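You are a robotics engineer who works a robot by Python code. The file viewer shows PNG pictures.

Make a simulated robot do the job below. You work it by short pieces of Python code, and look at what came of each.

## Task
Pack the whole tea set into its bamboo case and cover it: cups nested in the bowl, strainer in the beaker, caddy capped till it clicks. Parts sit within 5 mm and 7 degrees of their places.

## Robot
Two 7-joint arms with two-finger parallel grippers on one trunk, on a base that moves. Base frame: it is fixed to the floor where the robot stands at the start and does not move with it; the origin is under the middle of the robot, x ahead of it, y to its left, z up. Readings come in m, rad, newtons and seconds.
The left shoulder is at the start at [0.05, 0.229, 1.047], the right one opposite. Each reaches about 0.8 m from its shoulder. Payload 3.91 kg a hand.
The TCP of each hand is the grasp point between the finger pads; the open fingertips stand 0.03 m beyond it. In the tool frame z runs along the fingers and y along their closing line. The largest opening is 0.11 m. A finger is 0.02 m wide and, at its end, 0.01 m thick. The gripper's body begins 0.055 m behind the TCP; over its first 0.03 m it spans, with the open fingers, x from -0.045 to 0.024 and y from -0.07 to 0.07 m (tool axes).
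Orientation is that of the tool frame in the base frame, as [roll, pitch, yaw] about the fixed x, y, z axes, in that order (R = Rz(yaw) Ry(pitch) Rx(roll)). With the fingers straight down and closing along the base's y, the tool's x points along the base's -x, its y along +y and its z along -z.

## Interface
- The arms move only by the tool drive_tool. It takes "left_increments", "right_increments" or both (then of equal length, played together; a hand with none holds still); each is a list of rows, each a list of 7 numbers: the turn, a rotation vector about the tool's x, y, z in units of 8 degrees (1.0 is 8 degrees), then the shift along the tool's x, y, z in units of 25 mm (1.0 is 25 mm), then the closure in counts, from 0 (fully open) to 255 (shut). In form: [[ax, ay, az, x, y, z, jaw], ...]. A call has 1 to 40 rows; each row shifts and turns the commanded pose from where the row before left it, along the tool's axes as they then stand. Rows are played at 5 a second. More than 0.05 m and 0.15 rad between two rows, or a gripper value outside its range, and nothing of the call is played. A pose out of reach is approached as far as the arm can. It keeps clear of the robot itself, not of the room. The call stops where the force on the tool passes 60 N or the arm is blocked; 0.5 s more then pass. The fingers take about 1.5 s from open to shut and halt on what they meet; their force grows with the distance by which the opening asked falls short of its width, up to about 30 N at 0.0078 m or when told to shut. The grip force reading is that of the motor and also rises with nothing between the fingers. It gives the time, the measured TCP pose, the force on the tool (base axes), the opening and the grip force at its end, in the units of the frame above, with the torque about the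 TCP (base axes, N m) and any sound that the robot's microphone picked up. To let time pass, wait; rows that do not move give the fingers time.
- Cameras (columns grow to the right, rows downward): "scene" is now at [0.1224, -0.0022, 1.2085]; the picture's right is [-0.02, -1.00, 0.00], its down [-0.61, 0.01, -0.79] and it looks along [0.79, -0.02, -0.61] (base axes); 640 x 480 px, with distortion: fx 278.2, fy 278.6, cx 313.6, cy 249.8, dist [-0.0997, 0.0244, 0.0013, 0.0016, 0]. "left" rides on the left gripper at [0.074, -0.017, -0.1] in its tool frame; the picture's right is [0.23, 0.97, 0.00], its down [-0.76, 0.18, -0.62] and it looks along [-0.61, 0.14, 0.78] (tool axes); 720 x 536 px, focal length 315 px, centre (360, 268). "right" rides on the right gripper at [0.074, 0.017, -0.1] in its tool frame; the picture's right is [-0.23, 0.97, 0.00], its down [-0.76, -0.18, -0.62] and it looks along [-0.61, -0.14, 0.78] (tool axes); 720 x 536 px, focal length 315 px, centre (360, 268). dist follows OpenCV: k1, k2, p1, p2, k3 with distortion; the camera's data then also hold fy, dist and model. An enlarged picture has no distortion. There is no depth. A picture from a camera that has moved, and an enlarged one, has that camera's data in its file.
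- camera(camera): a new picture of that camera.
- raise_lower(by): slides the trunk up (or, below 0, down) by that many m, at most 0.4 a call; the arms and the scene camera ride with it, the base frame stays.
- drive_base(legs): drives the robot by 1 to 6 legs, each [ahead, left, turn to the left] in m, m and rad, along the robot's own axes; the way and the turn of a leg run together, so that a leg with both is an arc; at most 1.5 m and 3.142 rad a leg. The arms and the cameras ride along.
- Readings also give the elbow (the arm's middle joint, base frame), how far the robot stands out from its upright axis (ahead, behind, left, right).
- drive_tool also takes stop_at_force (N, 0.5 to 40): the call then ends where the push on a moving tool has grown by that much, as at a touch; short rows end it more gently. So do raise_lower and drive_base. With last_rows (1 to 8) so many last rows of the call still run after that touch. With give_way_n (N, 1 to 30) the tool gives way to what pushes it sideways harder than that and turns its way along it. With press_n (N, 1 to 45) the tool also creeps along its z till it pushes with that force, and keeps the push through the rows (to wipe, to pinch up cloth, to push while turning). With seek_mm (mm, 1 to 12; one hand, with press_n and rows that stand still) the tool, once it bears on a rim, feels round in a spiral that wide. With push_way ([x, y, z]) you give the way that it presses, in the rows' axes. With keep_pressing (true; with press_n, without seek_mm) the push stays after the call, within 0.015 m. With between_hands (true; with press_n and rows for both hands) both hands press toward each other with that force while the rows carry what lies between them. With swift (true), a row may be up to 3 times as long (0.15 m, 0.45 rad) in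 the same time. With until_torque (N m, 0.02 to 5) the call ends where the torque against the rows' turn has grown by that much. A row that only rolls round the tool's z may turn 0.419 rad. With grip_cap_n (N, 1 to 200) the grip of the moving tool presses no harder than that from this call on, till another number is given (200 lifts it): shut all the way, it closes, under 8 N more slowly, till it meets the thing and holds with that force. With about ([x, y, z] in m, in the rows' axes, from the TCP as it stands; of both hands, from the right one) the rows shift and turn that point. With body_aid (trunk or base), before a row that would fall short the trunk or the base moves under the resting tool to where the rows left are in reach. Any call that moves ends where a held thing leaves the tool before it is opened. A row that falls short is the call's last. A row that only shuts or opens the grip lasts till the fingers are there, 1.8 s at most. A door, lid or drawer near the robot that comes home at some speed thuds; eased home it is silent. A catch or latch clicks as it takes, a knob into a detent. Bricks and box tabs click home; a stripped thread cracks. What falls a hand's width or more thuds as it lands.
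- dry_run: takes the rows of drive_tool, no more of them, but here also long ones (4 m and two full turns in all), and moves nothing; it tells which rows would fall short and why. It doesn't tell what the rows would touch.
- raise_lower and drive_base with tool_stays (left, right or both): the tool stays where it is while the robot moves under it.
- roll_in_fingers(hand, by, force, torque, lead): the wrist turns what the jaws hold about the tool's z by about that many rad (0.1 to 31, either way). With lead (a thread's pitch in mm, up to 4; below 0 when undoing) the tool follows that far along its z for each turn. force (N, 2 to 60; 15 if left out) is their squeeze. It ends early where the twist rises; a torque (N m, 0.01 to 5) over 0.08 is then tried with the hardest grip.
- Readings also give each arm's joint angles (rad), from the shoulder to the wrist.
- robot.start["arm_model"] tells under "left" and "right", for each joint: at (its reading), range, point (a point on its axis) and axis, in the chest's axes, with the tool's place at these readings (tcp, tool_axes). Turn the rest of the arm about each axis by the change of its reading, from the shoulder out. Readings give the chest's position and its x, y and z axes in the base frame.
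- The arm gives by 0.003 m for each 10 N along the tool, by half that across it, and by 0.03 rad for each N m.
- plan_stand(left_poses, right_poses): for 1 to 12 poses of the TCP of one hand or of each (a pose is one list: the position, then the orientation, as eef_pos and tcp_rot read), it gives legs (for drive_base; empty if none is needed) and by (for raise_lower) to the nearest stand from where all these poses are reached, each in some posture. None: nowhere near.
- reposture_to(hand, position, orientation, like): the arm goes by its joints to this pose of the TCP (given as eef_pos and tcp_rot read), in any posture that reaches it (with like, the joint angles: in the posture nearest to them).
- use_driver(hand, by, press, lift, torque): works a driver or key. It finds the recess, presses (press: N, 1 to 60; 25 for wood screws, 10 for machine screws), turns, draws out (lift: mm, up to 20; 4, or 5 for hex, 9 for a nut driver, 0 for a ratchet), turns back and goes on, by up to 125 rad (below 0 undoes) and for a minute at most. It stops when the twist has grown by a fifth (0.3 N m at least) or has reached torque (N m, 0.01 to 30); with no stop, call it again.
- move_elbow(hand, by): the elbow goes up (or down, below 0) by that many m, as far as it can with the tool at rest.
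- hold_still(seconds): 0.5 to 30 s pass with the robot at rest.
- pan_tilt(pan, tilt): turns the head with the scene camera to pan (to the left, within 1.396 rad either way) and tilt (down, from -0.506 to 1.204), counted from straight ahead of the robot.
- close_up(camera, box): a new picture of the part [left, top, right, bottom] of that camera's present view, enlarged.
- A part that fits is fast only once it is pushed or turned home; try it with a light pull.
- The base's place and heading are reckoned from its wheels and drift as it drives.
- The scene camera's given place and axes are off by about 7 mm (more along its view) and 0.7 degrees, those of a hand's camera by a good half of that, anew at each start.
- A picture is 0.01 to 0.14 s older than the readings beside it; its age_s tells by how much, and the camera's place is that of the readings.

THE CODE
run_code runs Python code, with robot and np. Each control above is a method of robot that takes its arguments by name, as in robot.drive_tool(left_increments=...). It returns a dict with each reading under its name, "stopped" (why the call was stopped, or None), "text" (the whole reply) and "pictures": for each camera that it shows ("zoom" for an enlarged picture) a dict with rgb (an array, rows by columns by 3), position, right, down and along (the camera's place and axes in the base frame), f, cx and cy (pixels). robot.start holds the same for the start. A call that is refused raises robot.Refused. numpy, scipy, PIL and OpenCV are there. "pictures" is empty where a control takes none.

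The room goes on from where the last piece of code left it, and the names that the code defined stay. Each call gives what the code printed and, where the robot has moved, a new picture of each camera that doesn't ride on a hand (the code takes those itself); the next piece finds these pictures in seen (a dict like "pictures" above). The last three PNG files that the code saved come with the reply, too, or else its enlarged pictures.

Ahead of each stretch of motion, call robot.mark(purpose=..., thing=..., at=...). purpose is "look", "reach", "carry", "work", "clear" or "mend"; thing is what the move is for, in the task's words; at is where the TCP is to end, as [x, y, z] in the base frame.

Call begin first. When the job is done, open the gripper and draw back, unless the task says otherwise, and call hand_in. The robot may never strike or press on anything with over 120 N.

Request:
begin()

```text
The code runs in /workdir/runs/start0.
time_s: 0.0
left_eef_pos: [0.4737, 0.1568, 1.02]
left_tcp_rot: [3.141, 0.001, -3.141]
left_contact_force: [0.0, 0.1, -0.1]
left_ft_torque: [0.0, 0.01, 0.03]
left_gripper_width: 0.1097
left_grasp_force: 0.1
left_joint angles: [1.869, 0.607, -1.47, 1.567, -1.319, 1.838, -2.135]
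left_elbow: [0.3005, 0.3899, 1.1275]
right_eef_pos: [0.3841, -0.2726, 1.0672]
right_tcp_rot: [3.142, 0.0, 3.141]
right_contact_force: [0.0, 0.3, 0.1]
right_ft_torque: [0.01, -0.01, 0.01]
right_gripper_width: 0.1101
right_grasp_force: 0.0
right_joint angles: [-0.307, 2.36, 0.614, 1.859, -0.81, 1.513, -2.506]
right_elbow: [0.132, -0.4377, 1.26]
trunk travel left (down, up): [-0.267, 0.236]
robot x, y, heading: [0.0013, -0.0002, -0.001]
stands out: [0.521, 0.295, 0.454, 0.514]
chest position: [-0.0006, -0.0001, 1.0475]
chest axes: [[1.0, 0.0, 0.0], [0.0, 1.0, 0.0], [0.0, 0.0, 1.0]]
head pan, tilt: [-0.023, 0.653]
at 0 s; pictures: scene
```

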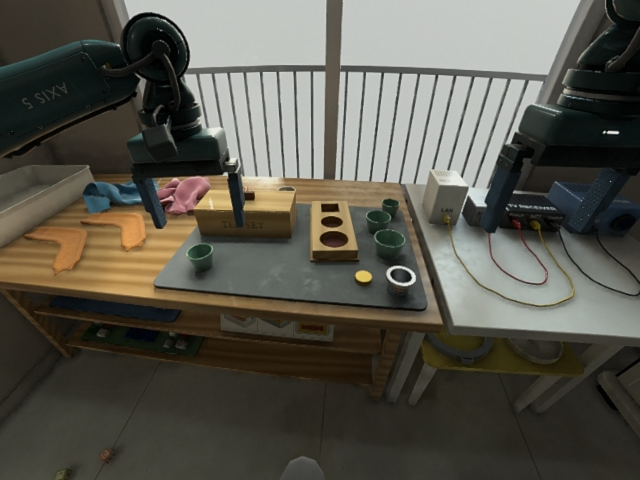

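```python
from PIL import Image
import json
print(robot.start.keys())
print(robot.start["arm_model"])
def save(p,name):
    Image.fromarray(p['rgb']).save(name)
r=robot.close_up(camera="scene",box=[290,170,450,320]); z1=r['pictures']['zoom']; save(z1,'z1.png'); print(r['text']); print({k:v for k,v in z1.items() if k!='rgb'}, z1['rgb'].shape)
r=robot.close_up(camera="scene",box=[160,160,320,300]); z2=r['pictures']['zoom']; save(z2,'z2.png')
r=robot.camera(camera="left"); l0=r['pictures']['left']; save(l0,'l0.png');print({k:v for k,v in l0.items() if k!='rgb'})
```

```text
dict_keys(['stopped', 'text', 'time_s', 'left_eef_pos', 'left_tcp_rot', 'left_contact_force', 'left_ft_torque', 'left_gripper_width', 'left_grasp_force', 'left_joint angles', 'left_elbow', 'right_eef_pos', 'right_tcp_rot', 'right_contact_force', 'right_ft_torque', 'right_gripper_width', 'right_grasp_force', 'right_joint angles', 'right_elbow', 'trunk travel left (down, up)', 'robot x, y, heading', 'stands out', 'chest position', 'chest axes', 'head pan, tilt', 'pictures', 'arm_model'])
{'left': {'at': [1.86925, 0.60668, -1.47027, 1.56713, -1.31877, 1.83748, -2.13401], 'range': [[-1.15192, 2.96706], [-0.40143, 2.56563], [-2.56563, 2.56563], [0.03491, 2.51327], [-2.86234, 2.86234], [-2.00713, 2.00713], [-3.00197, 3.00197]], 'point': [[0.05, 0.1646, 0.0], [0.05, 0.229, 0.0], [0.123, 0.282, 0.0225], [0.3037, 0.3894, 0.0801], [0.3688, 0.3226, 0.1103], [0.474, 0.1563, 0.164], [0.474, 0.1563, 0.109]], 'axis': [[0.0, -1.0, 0.0], [-0.2941, 0.0, 0.9558], [-0.7852, -0.5702, -0.2416], [0.3473, -0.0824, -0.9341], [-0.5156, 0.8153, -0.2636], [0.8452, 0.5345, 0.0001], [-0.0001, 0.0, 1.0]], 'slides': [False, False, False, False, False, False, False], 'tcp': [0.474, 0.1563, -0.026], 'tool_axes': [[-1.0, -0.0007, -0.0001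], [-0.0007, 1.0, 0.0], [0.0001, 0.0, -1.0]]}, 'right': {'at': [-0.30683, 2.35969, 0.61366, 1.85895, -0.80983, 1.51268, -2.50682], 'range': [[-1.15192, 2.96706], [-0.40143, 2.56563], [-2.56563, 2.56563], [0.03491, 2.51327], [-2.86234, 2.86234], [-2.00713, 2.00713], [-3.00197, 3.00197]], 'point': [[0.05, -0.1646, 0.0], [0.05, -0.229, 0.0], [0.0699, -0.2945, 0.0629], [0.1345, -0.4393, 0.2125], [0.2209, -0.3936, 0.2207], [0.3848, -0.2729, 0.2088], [0.3848, -0.2728, 0.1538]], 'axis': [[0.0, -1.0, 0.0], [-0.9533, 0.0, 0.302], [0.2143, -0.7047, 0.6764], [-0.375, 0.5801, 0.7231], [0.8038, 0.592, -0.0581], [-0.593, 0.8052, 0.0002], [0.0, 0.0002, -1.0]], 'slides': [False, False, False, False, False, False, False], 'tcp': [0.3848, -0.2728, 0.0188], 'tool_axes': [[-1.0, 0.0, 0.0], [0.0, 1.0, 0.0002], [0.0, 0.0002, -1.0]]}}
3.11 times; it has an f, cx and cy of its own
{'position': array([ 0.1224, -0.0022,  1.2085]), 'right': array([-0.0235, -0.9997,  0.    ]), 'down': array([-0.6076,  0.0143, -0.7941]), 'along': array([ 0.7939, -0.0187, -0.6077]), 'f': 865.5, 'cx': 138.4, 'cy': 256.0, 'age_s': 0.032} (480, 640, 3)
{'position': array([0.3998, 0.1392, 1.1207]), 'right': array([-2.277e-01,  9.737e-01, -2.000e-04]), 'down': array([0.7612, 0.1781, 0.6235]), 'along': array([ 0.6072,  0.1418, -0.7818]), 'f': 315.3, 'cx': 360.0, 'cy': 268.0, 'age_s': 0.034}
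at 0 s; pictures: z1.png, z2.png, l0.png
```

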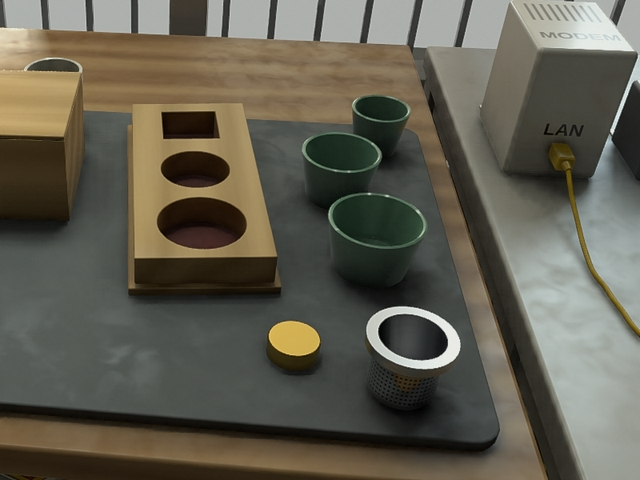

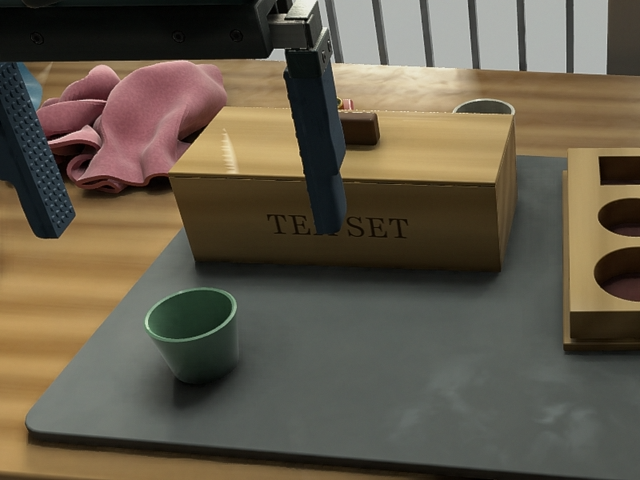

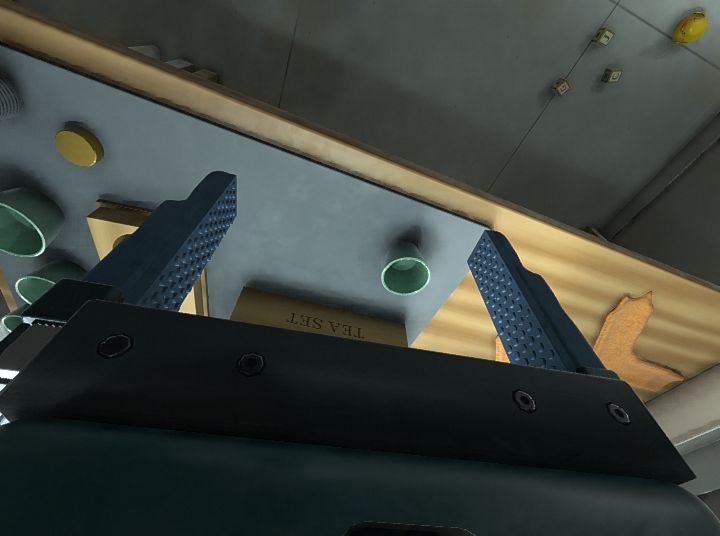

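```python
r=robot.camera(camera="right"); r0=r['pictures']['right']; save(r0,'r0.png');print({k:v for k,v in r0.items() if k!='rgb'})
r=robot.close_up(camera="scene",box=[230,165,310,225]); z3=r['pictures']['zoom']; save(z3,'z3.png')
r=robot.close_up(camera="scene",box=[340,190,430,270]); z4=r['pictures']['zoom']; save(z4,'z4.png')
r=robot.camera(camera="scene"); s0=r['pictures']['scene'];print({k:v for k,v in s0.items() if k!='rgb'})
```

```text
{'position': array([ 0.3121, -0.2554,  1.1649]), 'right': array([ 0.2265,  0.9741, -0.0011]), 'down': array([ 0.7623, -0.1765,  0.6226]), 'along': array([ 0.6063, -0.1418, -0.7825]), 'f': 315.3, 'cx': 360.0, 'cy': 268.0, 'age_s': 0.045}
{'position': array([ 0.1224, -0.0022,  1.2085]), 'right': array([-0.0235, -0.9997,  0.    ]), 'down': array([-0.6076,  0.0143, -0.7941]), 'along': array([ 0.7939, -0.0187, -0.6077]), 'f': 278.2, 'cx': 313.6, 'cy': 249.8, 'fy': 278.6, 'dist': array([-0.0997,  0.0244,  0.0013,  0.0016,  0.    ]), 'model': 'radial', 'age_s': 0.032}
at 0 s; pictures: r0.png, z3.png, z4.png
```

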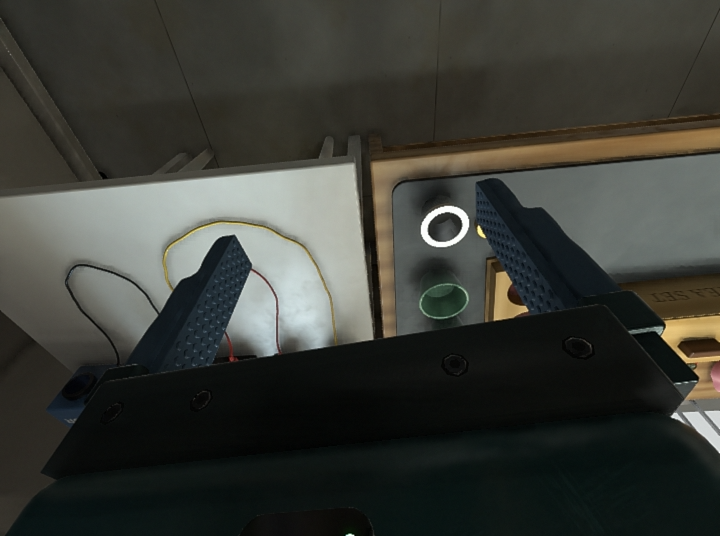

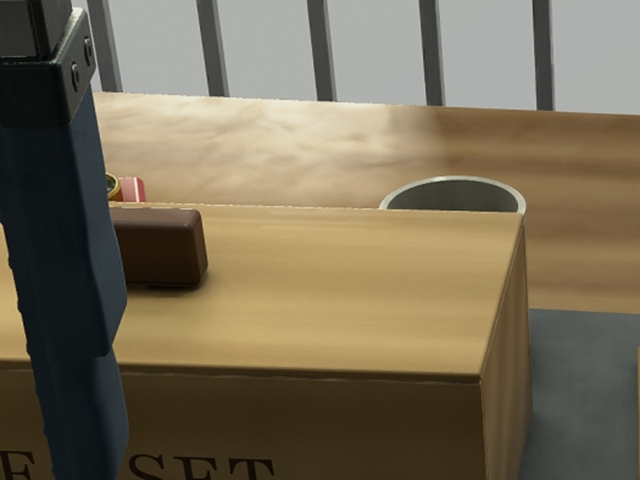

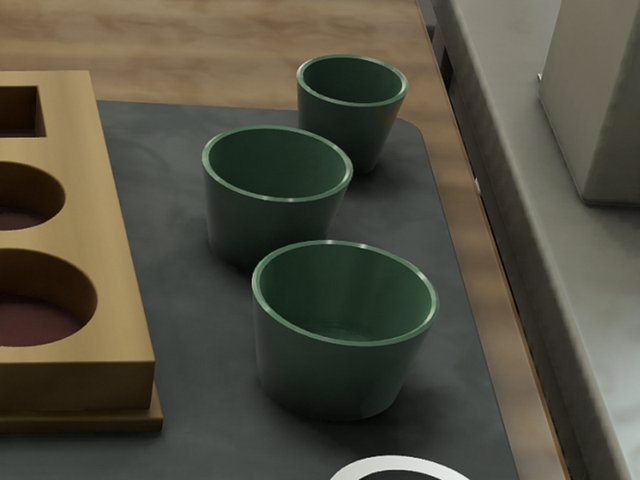

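```python
import cv2
from scipy.spatial.transform import Rotation as Rot
from scipy.optimize import least_squares
np.set_printoptions(precision=4,suppress=True,linewidth=150)
def ray(p,u,v):
    if 'dist' in p and p.get('dist') is not None:
        K=np.array([[p['f'],0,p['cx']],[0,p.get('fy',p['f']),p['cy']],[0,0,1]])
        x,y=cv2.undistortPoints(np.array([[[u,v]]],float),K,np.array(p['dist']))[0,0]
    else:
        x=(u-p['cx'])/p['f'];y=(v-p['cy'])/p['f']
    d=np.array(p['right'])*x+np.array(p['down'])*y+np.array(p['along'])
    return np.array(p['position']),d/np.linalg.norm(d)
def onz(p,u,v,z):
    o,d=ray(p,u,v); return o+d*(z-o[2])/d[2]
def proj(p,P):
    P=np.atleast_2d(P)-np.array(p['position'])
    c=np.stack([P@np.array(p['right']),P@np.array(p['down']),P@np.array(p['along'])],1)
    if 'dist' in p and p.get('dist') is not None:
        K=np.array([[p['f'],0,p['cx']],[0,p.get('fy',p['f']),p['cy']],[0,0,1]])
        return cv2.projectPoints(c,np.zeros(3),np.zeros(3),K,np.array(p['dist']))[0][:,0]
    return np.stack([p['cx']+p['f']*c[:,0]/c[:,2],p['cy']+p['f']*c[:,1]/c[:,2]],1)
def tri(obs):
    A=np.zeros((3,3));b=np.zeros(3);rs=[]
    for p,u,v in obs:
        o,d=ray(p,u,v);M=np.eye(3)-np.outer(d,d);A+=M;b+=M@o;rs.append((o,M))
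    X=np.linalg.solve(A,b)
    return X,[round(float(np.linalg.norm(M@(X-o))),4) for o,M in rs]
print('cap',tri([(z1,294,339),(l0,76,147)]))
print('cupL',tri([(z2,191,314),(l0,405,275)]))
print('strainer',tri([(z1,413,337),(r0,444,227)]))
print('bowl',tri([(z1,377,220),(r0,443,301)]))
print('matcorner',tri([(z1,494,438),(r0,396,185)]))
print('matcornerL',tri([(z2,28,428),(l0,490,225)]))
print('cover bottom R',tri([(z2,500,270),(l0,245,287)]))
print('cover bottom L',tri([(z2,196,262),(l0,405,324)]))
print('case plate L',tri([(z1,128,291),(l0,160,207)]))
print('case plate R',tri([(z1,281,290),(l0,97,201),(r0,486,259)]))
```

```text
cap (array([ 0.5691, -0.1222,  0.7898]), [0.0009, 0.0009])
cupL (array([0.6319, 0.2513, 0.8192]), [0.0003, 0.0003])
strainer (array([ 0.5456, -0.1972,  0.8114]), [0.0012, 0.0012])
bowl (array([ 0.6838, -0.207 ,  0.8095]), [0.0018, 0.0018])
matcorner (array([ 0.4968, -0.2476,  0.764 ]), [0.0021, 0.0021])
matcornerL (array([0.5592, 0.3427, 0.7829]), [0.0012, 0.0012])
cover bottom R (array([0.7427, 0.0445, 0.7748]), [0.0006, 0.0006])
cover bottom L (array([0.7767, 0.3052, 0.7643]), [0.0002, 0.0002])
case plate L (array([ 0.5781, -0.0108,  0.8403]), [0.0096, 0.0096])
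case plate R (array([ 0.6432, -0.1296,  0.7725]), [0.0032, 0.0017, 0.0019])
at 0 s; pictures: none, as the robot has not moved
```

```python
Z=0.772
for n,(u,v) in dict(tabL=(2,284),tabM=(200,303),tabR=(441,324),tabRB=(400,183),tabLB=(100,174),matFL=(155,285),matFR=(426,308),matBR=(402,208),matB=(300,203)).items():
    print(n,onz(s0,u,v,0.766))
for n,(u,v) in dict(legR=(378,398),legL=(68,357),leg2=(392,402),base=(302,457)).items():
    print(n,onz(s0,u,v,0.0))
for z in (0.82,0.84,0.86):
    print(z,'beaker',onz(z3,453,208,z),onz(z3,379,208,z)-onz(z3,526,208,z),'caddy',onz(z3,100,185,z))
print('cover top FR, BR, FL, BL')
for z in (0.85,0.86,0.87):
    print(z,onz(z2,497,184,z),onz(z2,514,114,z),onz(z2,168,173,z),onz(z2,222,107,z))
print('cover bottom',onz(z2,500,270,Z),onz(z2,196,262,Z),onz(z2,517,197,Z))
print('case plate',onz(z1,128,294,Z),onz(z1,281,293,Z))
for z in (0.80,0.81):
    print(z,'case top',onz(z1,134,257,z),onz(z1,277,257,z),onz(z1,133,103,z),onz(z1,242,103,z))
    print('pockets',onz(z1,202,222,z),onz(z1,195,169,z),onz(z1,190,125,z))
print('cups',onz(z1,377,220,.812),onz(z1,342,152,.812),onz(z1,381,109,.812))
im=Image.fromarray(s0['rgb']).resize((1280,960),Image.LANCZOS);im.save('s0.png')
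r=robot.close_up(camera="scene",box=[0,240,460,480]); save(r['pictures']['zoom'],'z5.png')
```

```text
tabL [0.5819 0.7601 0.766 ]
tabM [0.5202 0.2308 0.766 ]
tabR [ 0.4537 -0.262   0.766 ]
tabRB [ 1.1206 -0.3622  0.766 ]
tabLB [1.2892 0.9394 0.766 ]
matFL [0.5757 0.3551 0.766 ]
matFR [ 0.4957 -0.2454  0.766 ]
matBR [ 0.9207 -0.313   0.766 ]
matB [0.9607 0.0239 0.766 ]
legR [ 0.65   -0.2906  0.    ]
legL [0.8463 1.2211 0.    ]
leg2 [ 0.6302 -0.3472  0.    ]
base [0.4369 0.0346 0.    ]
0.82 beaker [0.9458 0.0659 0.82  ] [0.0014 0.0603 0.    ] caddy [0.9713 0.2147 0.82  ]
0.84 beaker [0.9034 0.0624 0.84  ] [0.0013 0.0572 0.    ] caddy [0.9276 0.2036 0.84  ]
0.86 beaker [0.861  0.0589 0.86  ] [0.0013 0.0541 0.    ] caddy [0.8839 0.1924 0.86  ]
cover top FR, BR, FL, BL
0.85 [0.7533 0.0433 0.85  ] [0.878  0.0335 0.85  ] [0.7771 0.3064 0.85  ] [0.8986 0.2976 0.85  ]
0.86 [0.7357 0.042  0.86  ] [0.8569 0.0325 0.86  ] [0.7588 0.2978 0.86  ] [0.8769 0.2892 0.86  ]
0.87 [0.7181 0.0407 0.87  ] [0.8358 0.0315 0.87  ] [0.7406 0.2892 0.87  ] [0.8553 0.2808 0.87  ]
cover bottom [0.7476 0.0445 0.772 ] [0.7653 0.3001 0.772 ] [0.8659 0.0335 0.772 ]
case plate [ 0.6438 -0.0063  0.772 ] [ 0.6422 -0.1266  0.772 ]
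0.8 case top [ 0.6549 -0.0113  0.8   ] [ 0.6523 -0.1222  0.8   ] [ 0.9104 -0.0153  0.8   ] [ 0.9078 -0.1254  0.8   ]
pockets [ 0.7006 -0.0679  0.8   ] [ 0.7828 -0.0684  0.8   ] [ 0.8635 -0.0696  0.8   ]
0.81 case top [ 0.6418 -0.0111  0.81  ] [ 0.6393 -0.1193  0.81  ] [ 0.8911 -0.015   0.81  ] [ 0.8886 -0.1223  0.81  ]
pockets [ 0.6865 -0.0663  0.81  ] [ 0.7667 -0.0668  0.81  ] [ 0.8454 -0.068   0.81  ]
cups [ 0.6831 -0.2057  0.812 ] [ 0.7891 -0.2     0.812 ] [ 0.8692 -0.2549  0.812 ]
at 0 s; pictures: s0.png, z5.png
```

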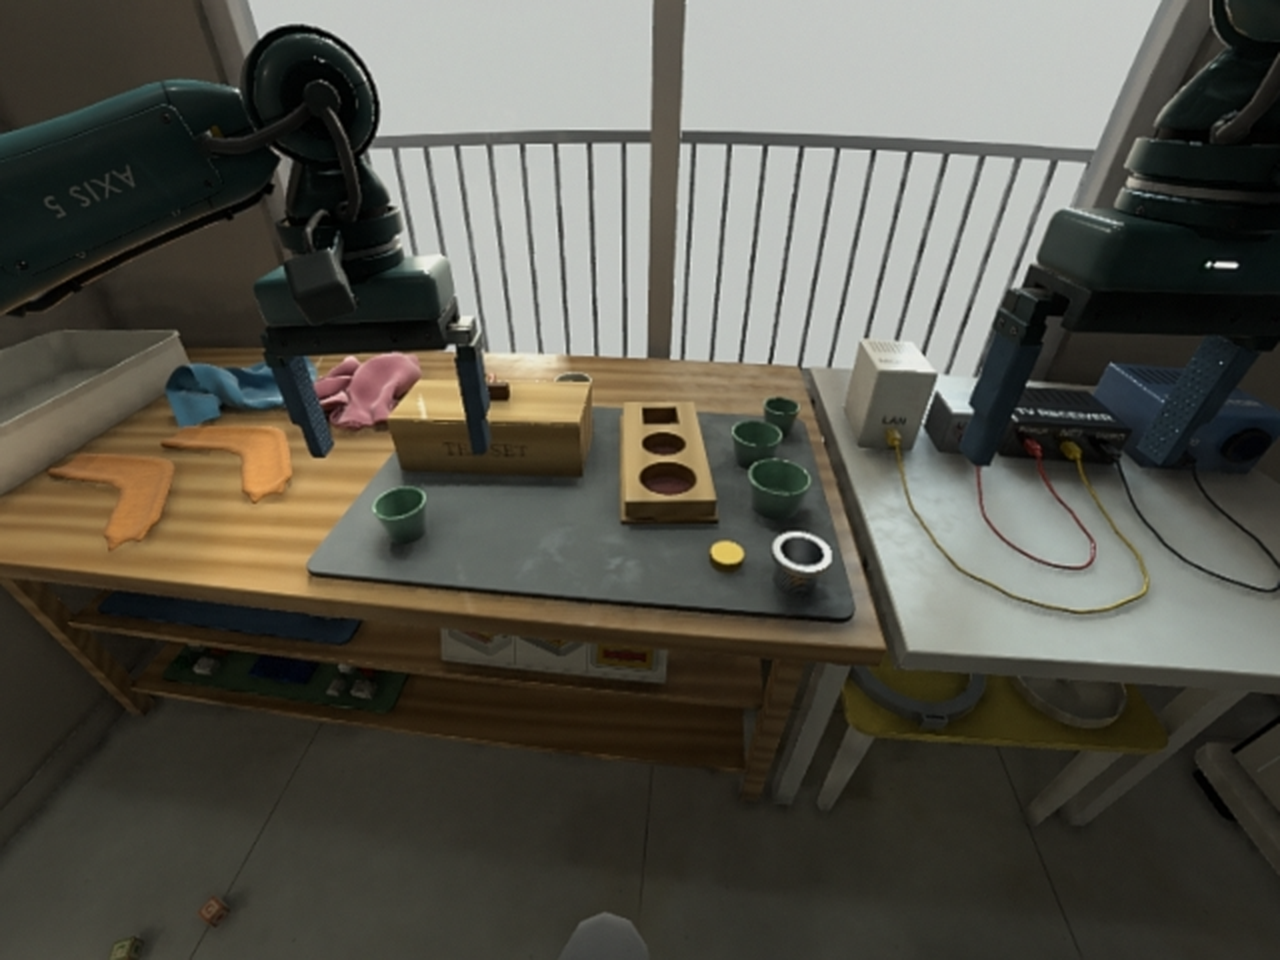

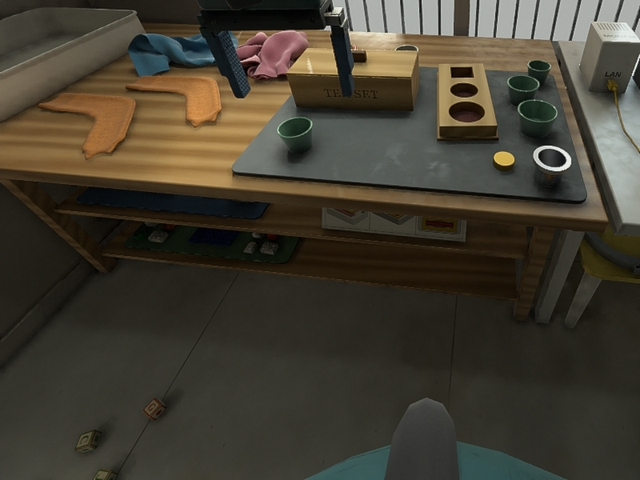

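```python
D=[np.pi,0,np.pi]
L=[[0.93,0.2,0.82]+D,[0.91,0.06,0.84]+D,[0.85,-0.068,0.86]+D,[0.63,0.25,0.82]+D,[0.77,-0.068,1.0]+D]
R=[[0.87,-0.255,0.82]+D,[0.546,-0.197,0.82]+D,[0.57,-0.12,0.8]+D,[0.85,-0.068,0.9]+D]
print(robot.plan_stand(left_poses=L,right_poses=R)['text'])
print(robot.plan_stand(right_poses=R)['text'])
print(robot.plan_stand(left_poses=L)['text'])
r=robot.close_up(camera="right",box=[280,100,440,220]); zr=r['pictures']['zoom'];save(zr,'a.png')
r=robot.close_up(camera="scene",box=[330,310,470,420]); zs=r['pictures']['zoom'];save(zs,'b.png')
r=robot.close_up(camera="scene",box=[180,340,440,480]); zb=r['pictures']['zoom'];save(zb,'c.png')
```

```text
legs: None
by: None
legs: [[0.225, 0.075, 0.0], [0.0, 0.0, 0.524]]
by: 0.1
legs: [[0.3, -0.075, 0.0], [0.0, 0.0, -0.524]]
by: 0.0
at 0 s; pictures: scene, a.png, b.png, c.png
```

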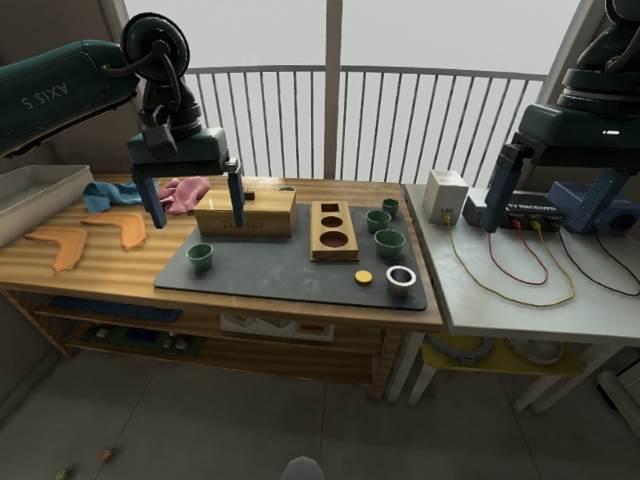

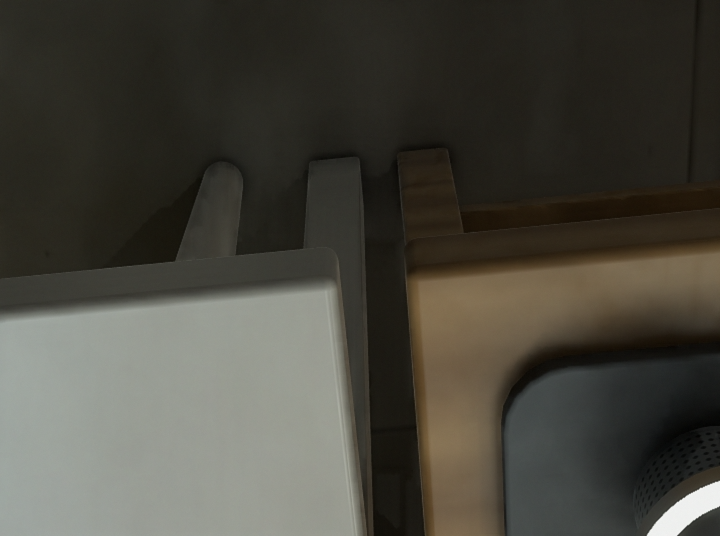

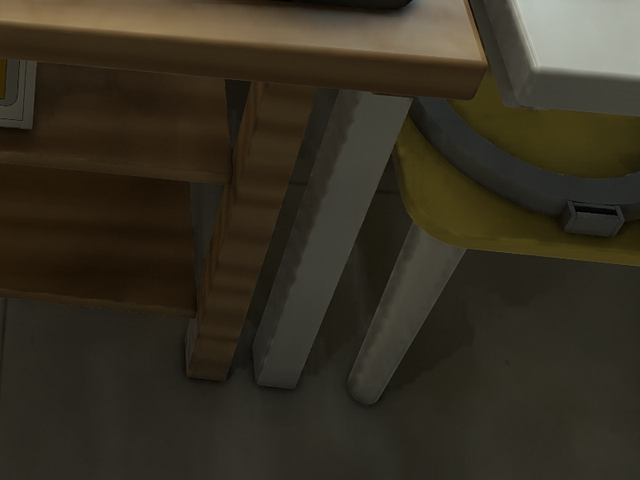

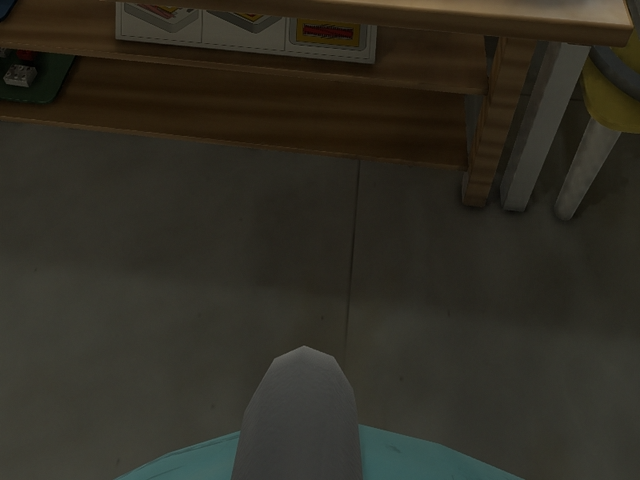

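```python
print('foot',tri([(zs,226,378),(zr,398,152)]),onz(zs,226,378,0),onz(zs,187,377,0))
o,d=ray(zb,304,346)
for z in (0.3,0.4,0.5,0.6): print('knee',o+d*(z-o[2])/d[2])
o,d=ray(zb,320,420); print('base',o+d*(0.295-o[0])/d[0])
for u,v in((197,317),(228,183)):
    o,d=ray(zs,u,v); print('shelf',o+d*(0.66-o[0])/d[0])
AM=robot.start['arm_model']
def fk(side,q,full=False):
    m=AM[side];R=np.eye(3);t=np.zeros(3);pts=[]
    for i in range(7):
        a=np.array(m['axis'][i]);a=a/np.linalg.norm(a);p=np.array(m['point'][i])
        pts.append(R@p+t)
        Ri=Rot.from_rotvec(a*(q[i]-m['at'][i])).as_matrix()
        t=R@(p-Ri@p)+t;R=R@Ri
    P=R@np.array(m['tcp'])+t;T=R@np.array(m['tool_axes']).T
    return (P,T,pts) if full else (P,T)
q=np.array(AM['left']['at'])
for e in (0.035,0.3,0.6,1.0,2.0,2.5):
    q[3]=e;P,T,pts=fk('left',q,True);print(e,np.linalg.norm(pts[5]-pts[1]))
# sizes
def width(p,u0,u1,v,z): return np.linalg.norm(onz(p,u0,v,z)-onz(p,u1,v,z))
print('bowl',width(z4,252,439,293,.812),'med',width(z4,202,353,164,.812),'small',width(z4,297,408,82,.812),'left',width(z2,145,237,314,.812))
print('strainer',width(z1,365,461,337,.812),'cap',width(z1,268,321,339,.785))
```

```text
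foot (array([ 0.6379, -0.2978, -0.0032]), [0.0047, 0.0047]) [ 0.6406 -0.2945  0.    ] [ 0.6425 -0.2544  0.    ]
knee [0.3609 0.0236 0.3   ]
knee [0.3347 0.0207 0.4   ]
knee [0.3084 0.0179 0.5   ]
knee [0.2822 0.0151 0.6   ]
base [0.295  0.0055 0.2989]
shelf [ 0.66   -0.2562  0.0909]
shelf [ 0.66   -0.2516  0.3289]
0.035 0.6105811882127761
0.3 0.6091034817456292
0.6 0.5945568206980497
1.0 0.5544970388489852
2.0 0.36332082260436777
2.5 0.23048735438166112
bowl 0.07860569580347287 med 0.07120631514579544 small 0.05673781995942328 left 0.06497802324707931
strainer 0.06448241006391404 cap 0.03792182198943947
at 0 s; pictures: none, as the robot has not moved
```

```python
robot.mark(purpose="look",thing="tea set",at=[0.384,-0.273,1.167])
r=robot.pan_tilt(pan=0.0,tilt=0.95)
s1=robot.camera(camera="scene")['pictures']['scene'];save(s1,'a.png')
r=robot.raise_lower(by=0.1);print(r['text'])
s2=robot.camera(camera="scene")['pictures']['scene']
print({k:v for k,v in s2.items() if k!='rgb'})
```

```text
time_s: 3.0
left_eef_pos: [0.4734, 0.157, 1.1188]
left_tcp_rot: [3.141, 0.001, -3.139]
left_contact_force: [0.5, 0.8, 1.0]
left_ft_torque: [0.03, 0.0, 0.02]
left_gripper_width: 0.1097
left_grasp_force: 0.1
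left_joint angles: [1.869, 0.606, -1.47, 1.566, -1.319, 1.838, -2.135]
left_elbow: [0.3063, 0.3904, 1.2247]
right_eef_pos: [0.3851, -0.273, 1.1649]
right_tcp_rot: [3.142, -0.002, 3.141]
right_contact_force: [1.0, 0.5, -0.7]
right_ft_torque: [-0.04, -0.02, 0.01]
right_gripper_width: 0.1101
right_grasp_force: 0.0
right_joint angles: [-0.307, 2.36, 0.613, 1.859, -0.808, 1.513, -2.506]
right_elbow: [0.1308, -0.439, 1.3584]
trunk travel left (down, up): [-0.367, 0.136]
robot x, y, heading: [0.0013, -0.0002, -0.001]
stands out: [0.522, 0.295, 0.454, 0.514]
chest position: [-0.0001, -0.0003, 1.1469]
chest axes: [[1.0, 0.0, -0.0002], [0.0, 1.0, 0.0], [0.0002, 0.0, 1.0]]
head pan, tilt: [0.0, 0.949]
{'position': array([ 0.107 , -0.0001,  1.2827]), 'right': array([-0.0007, -1.    ,  0.    ]), 'down': array([-0.813 ,  0.0005, -0.5822]), 'along': array([ 0.5822, -0.0004, -0.813 ]), 'f': 278.2, 'cx': 313.6, 'cy': 249.8, 'fy': 278.6, 'dist': array([-0.0997,  0.0244,  0.0013,  0.0016,  0.    ]), 'model': 'radial', 'age_s': 0.051}
at 3 s; pictures: scene, a.png
```

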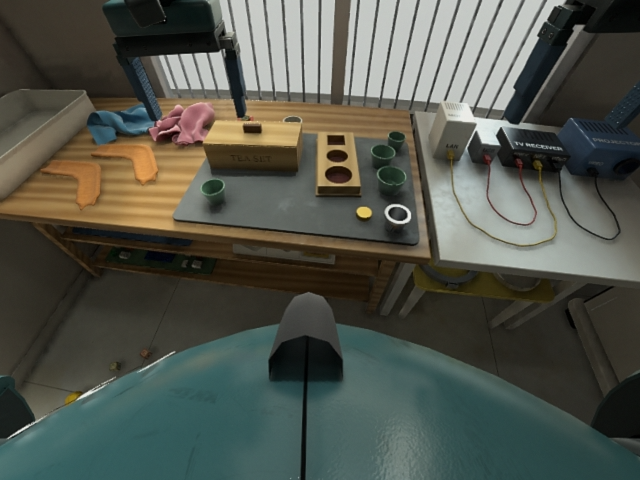

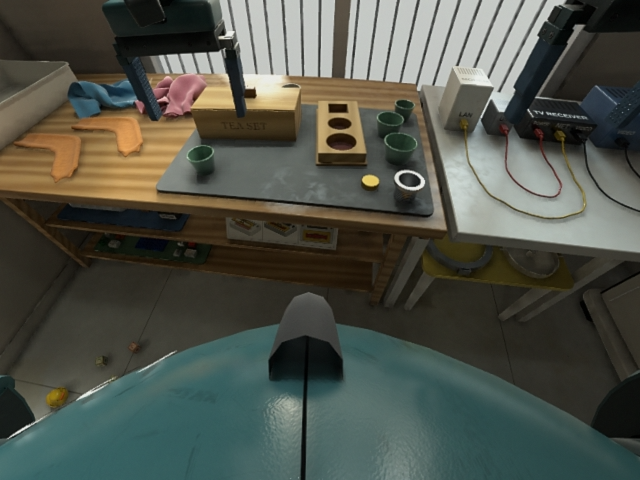

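```python
def zoom(cam,c,w,name=None):
    W,H=(640,480) if cam=='scene' else (720,536)
    h=w*H/W
    l=min(max(c[0]-w/2,0),W-w);t=min(max(c[1]-h/2,0),H-h)
    p=robot.close_up(camera=cam,box=[int(l),int(t),int(l+w),int(t+h)])['pictures']['zoom']
    if name: save(p,name)
    return p
A={}
A['sc']=zoom('scene',(385,212),107,'a.png')
A['cups']=zoom('scene',(385,165),107)
A['case']=zoom('scene',(340,165),107,'b.png')
A['back']=zoom('scene',(265,130),107,'c.png')
A['cover']=zoom('scene',(252,145),120)
A['cupL']=zoom('scene',(213,192),107)
```

```text
at 3 s; pictures: a.png, b.png, c.png
```

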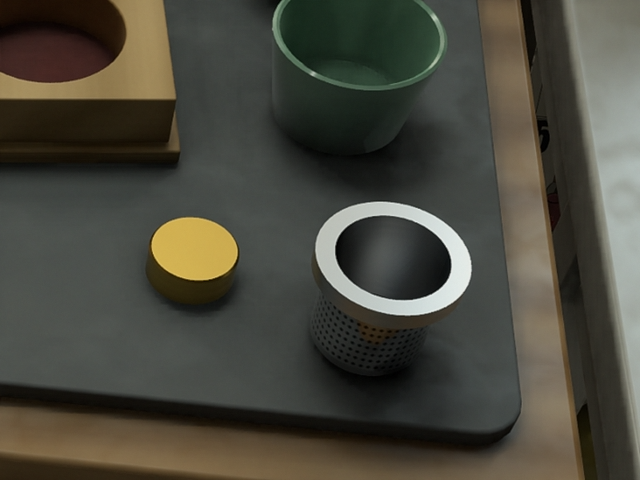

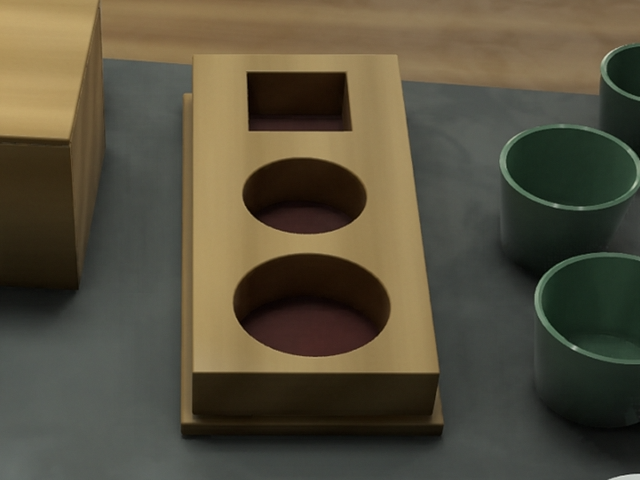

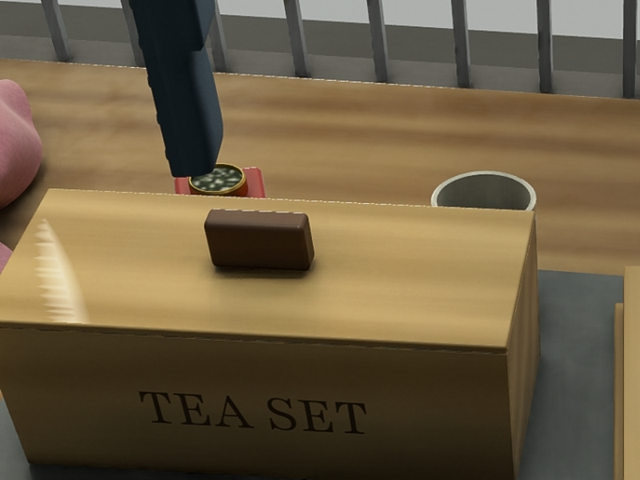

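```python
robot.mark(purpose="reach",thing="tea set",at=[0.63,-0.335,1.165])
r=robot.drive_base(legs=[[0.28,0.0,-0.125]]);print(r['text'])
ST=r
s3=robot.camera(camera="scene")['pictures']['scene']
print({k:v for k,v in s3.items() if k!='rgb'})
l1=robot.camera(camera="left")['pictures']['left'];save(l1,'a.png')
r1=robot.camera(camera="right")['pictures']['right'];save(r1,'b.png')
```

```text
time_s: 5.2
left_eef_pos: [0.7654, 0.0816, 1.121]
left_tcp_rot: [-3.141, -0.001, 3.023]
left_contact_force: [0.1, 0.0, 1.1]
left_ft_torque: [-0.03, 0.0, 0.05]
left_gripper_width: 0.1097
left_grasp_force: 0.2
left_joint angles: [1.869, 0.607, -1.47, 1.567, -1.319, 1.838, -2.135]
left_elbow: [0.6249, 0.3351, 1.2285]
right_eef_pos: [0.6261, -0.3325, 1.1655]
right_tcp_rot: [-3.141, 0.0, 3.022]
right_contact_force: [-0.3, 0.3, 0.3]
right_ft_torque: [-0.02, -0.01, -0.03]
right_gripper_width: 0.1101
right_grasp_force: 0.0
right_joint angles: [-0.305, 2.361, 0.613, 1.859, -0.808, 1.513, -2.508]
right_elbow: [0.3549, -0.4698, 1.3592]
trunk travel left (down, up): [-0.367, 0.136]
robot x, y, heading: [0.2796, -0.0157, -0.115]
stands out: [0.521, 0.295, 0.454, 0.514]
chest position: [0.2779, -0.0159, 1.1461]
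chest axes: [[0.9928, -0.1199, -0.0004], [0.1199, 0.9928, 0.0], [0.0004, -0.0001, 1.0]]
head pan, tilt: [0.0, 0.949]
{'position': array([ 0.3829, -0.0293,  1.2826]), 'right': array([-0.1205, -0.9927,  0.    ]), 'down': array([-0.8073,  0.098 , -0.582 ]), 'along': array([ 0.5778, -0.0701, -0.8132]), 'f': 278.2, 'cx': 313.6, 'cy': 249.8, 'fy': 278.6, 'dist': array([-0.0997,  0.0244,  0.0013,  0.0016,  0.    ]), 'model': 'radial', 'age_s': 0.039}
at 5 s; pictures: scene, a.png, b.png
```

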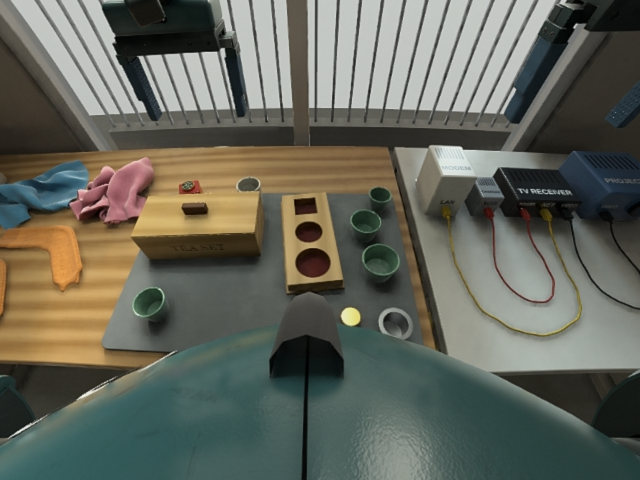

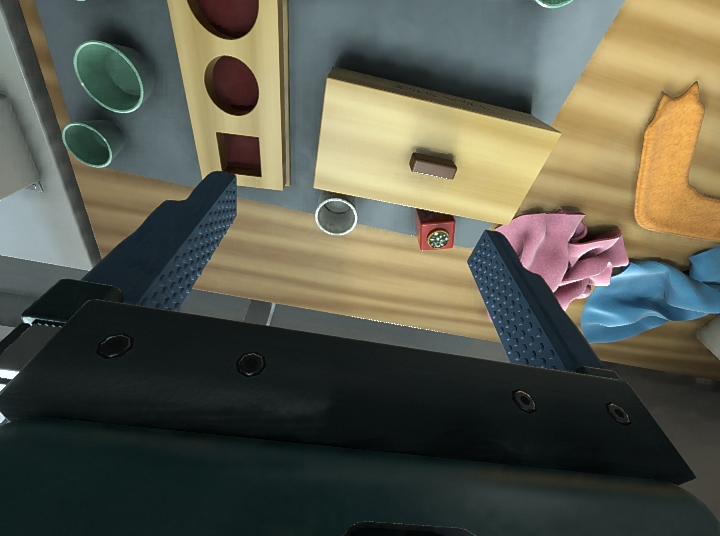

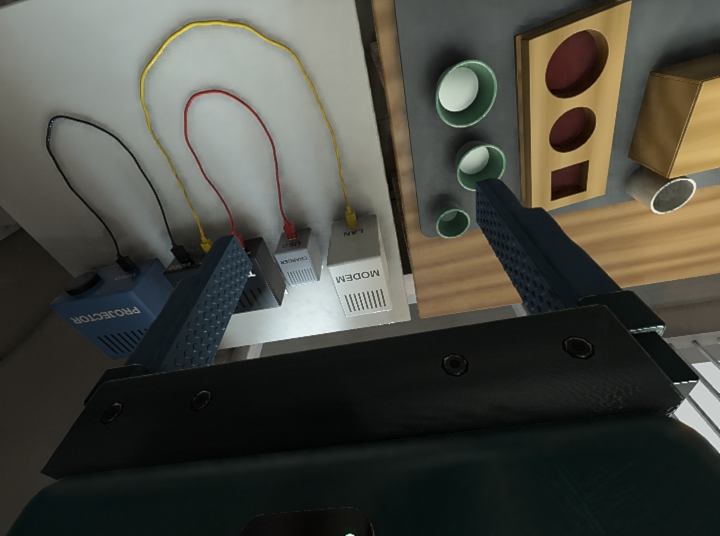

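```python
B={}
B['s_case']=zoom('scene',(312,243),150,'a.png')
B['l_case']=zoom('left',(235,110),260,'b.png')
B['r_case']=zoom('right',(575,110),300,'c.png')
```

```text
at 5 s; pictures: a.png, b.png, c.png
```

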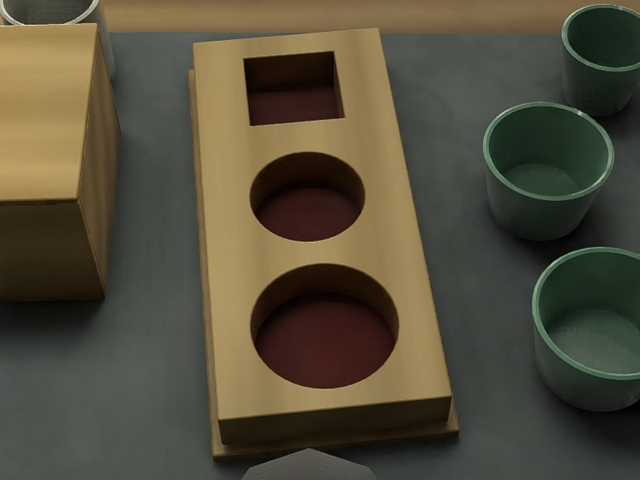

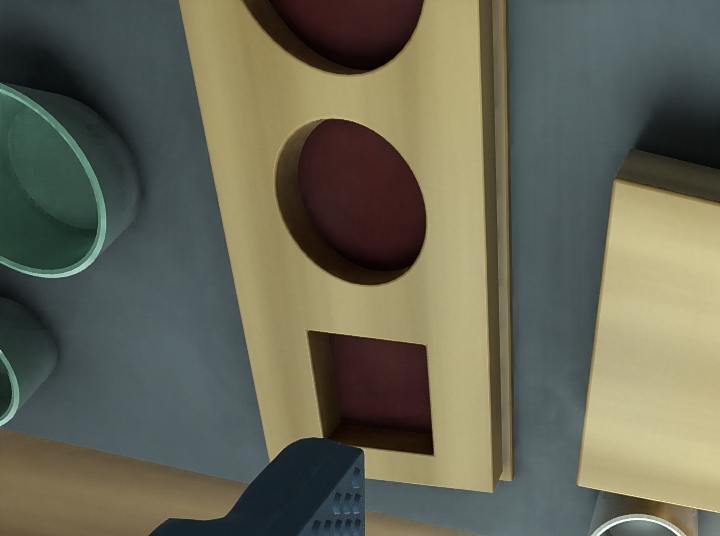

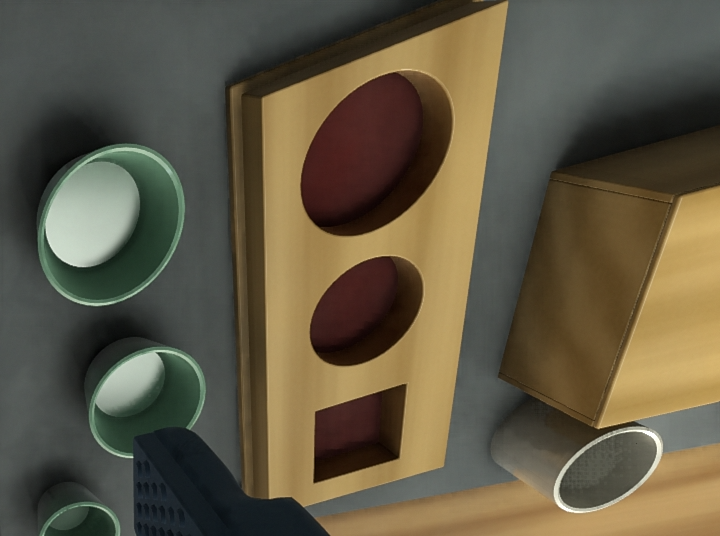

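```python
B['s_cover']=zoom('scene',(200,215),160,'a.png')
B['l_cover']=zoom('left',(435,160),280,'b.png')
B['l_back']=zoom('left',(385,220),160,'c.png')
```

```text
at 5 s; pictures: a.png, b.png, c.png
```

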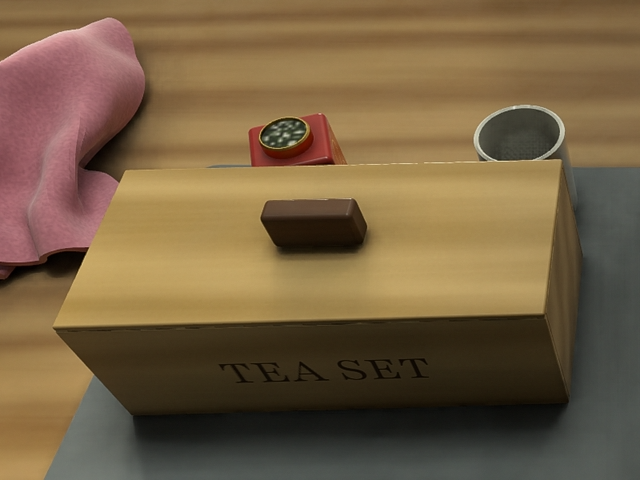

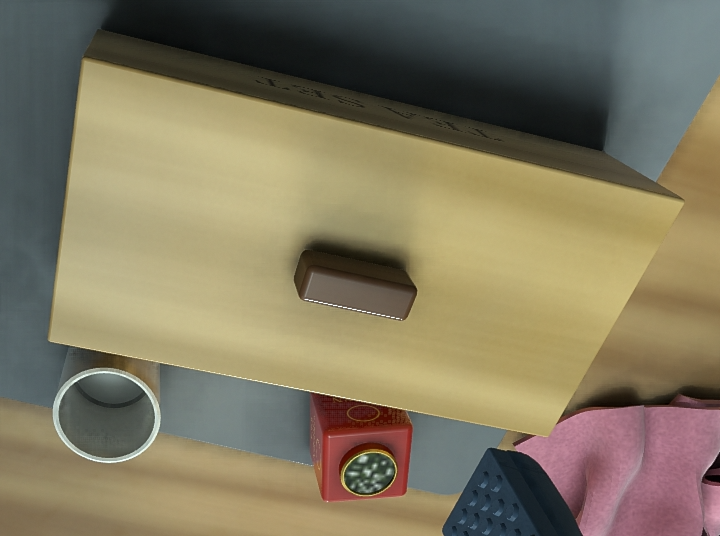

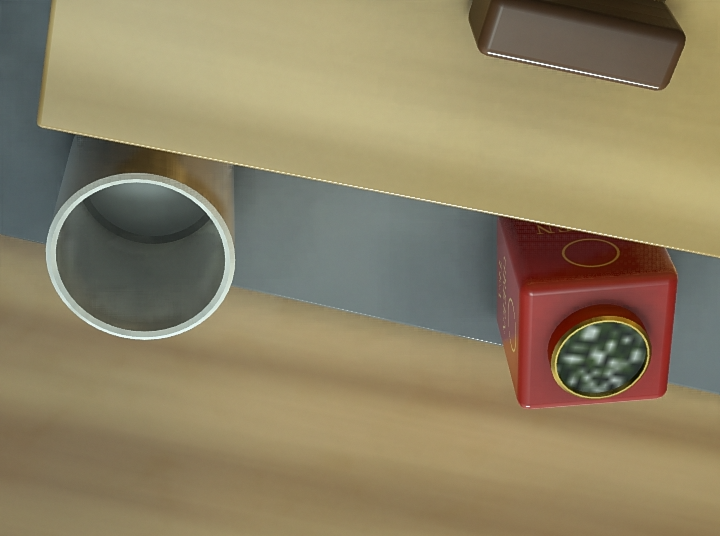

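```python
B['s_cups']=zoom('scene',(375,235),140,'a.png')
B['l_cups']=zoom('left',(105,105),190,'b.png')
B['r_cups']=zoom('right',(470,148),260,'c.png')
```

```text
at 5 s; pictures: a.png, b.png, c.png
```

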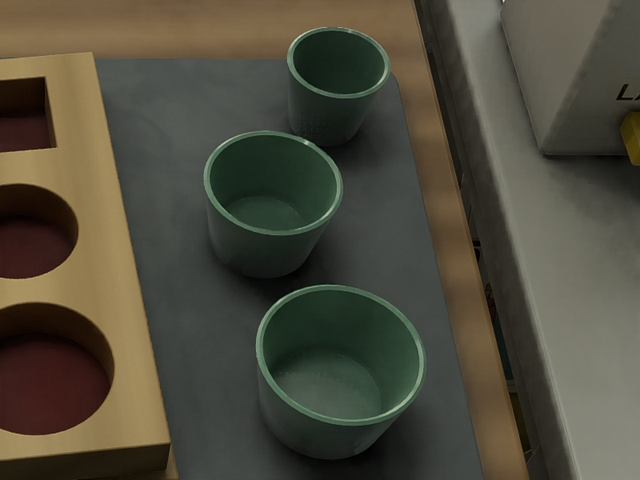

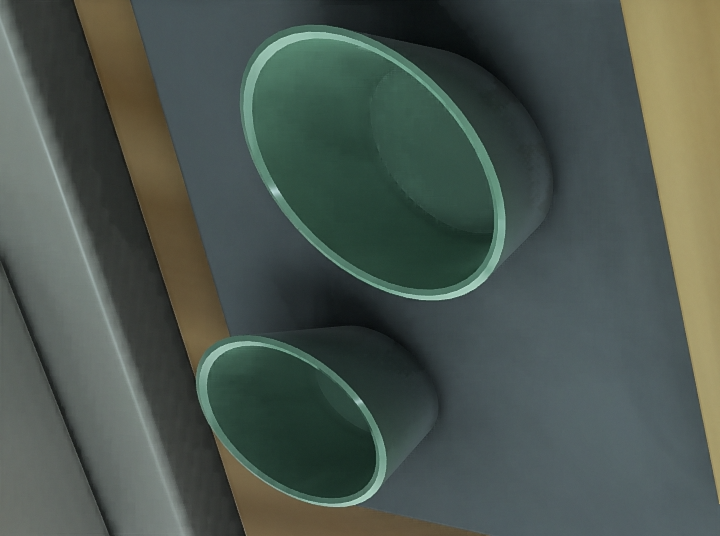

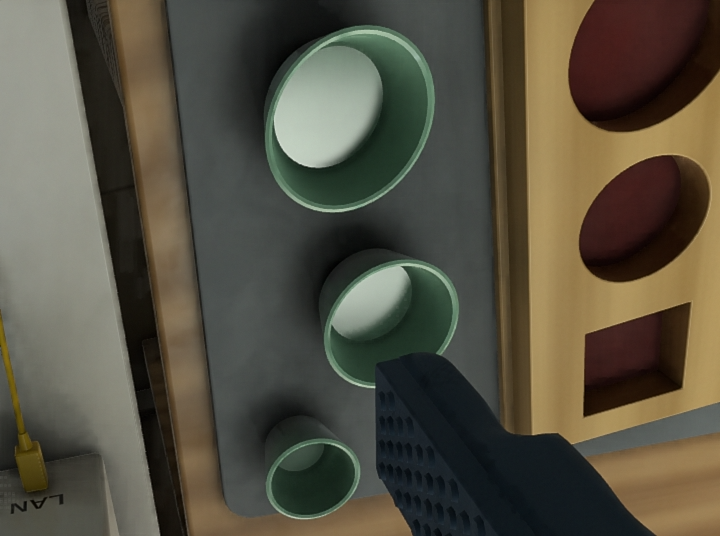

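```python
B['s_sc']=zoom('scene',(375,315),107,'a.png')
B['s_cupL']=zoom('scene',(150,305),107,'b.png')
B['r_beaker']=zoom('right',(655,170),130,'c.png')
```

```text
at 5 s; pictures: a.png, b.png, c.png
```

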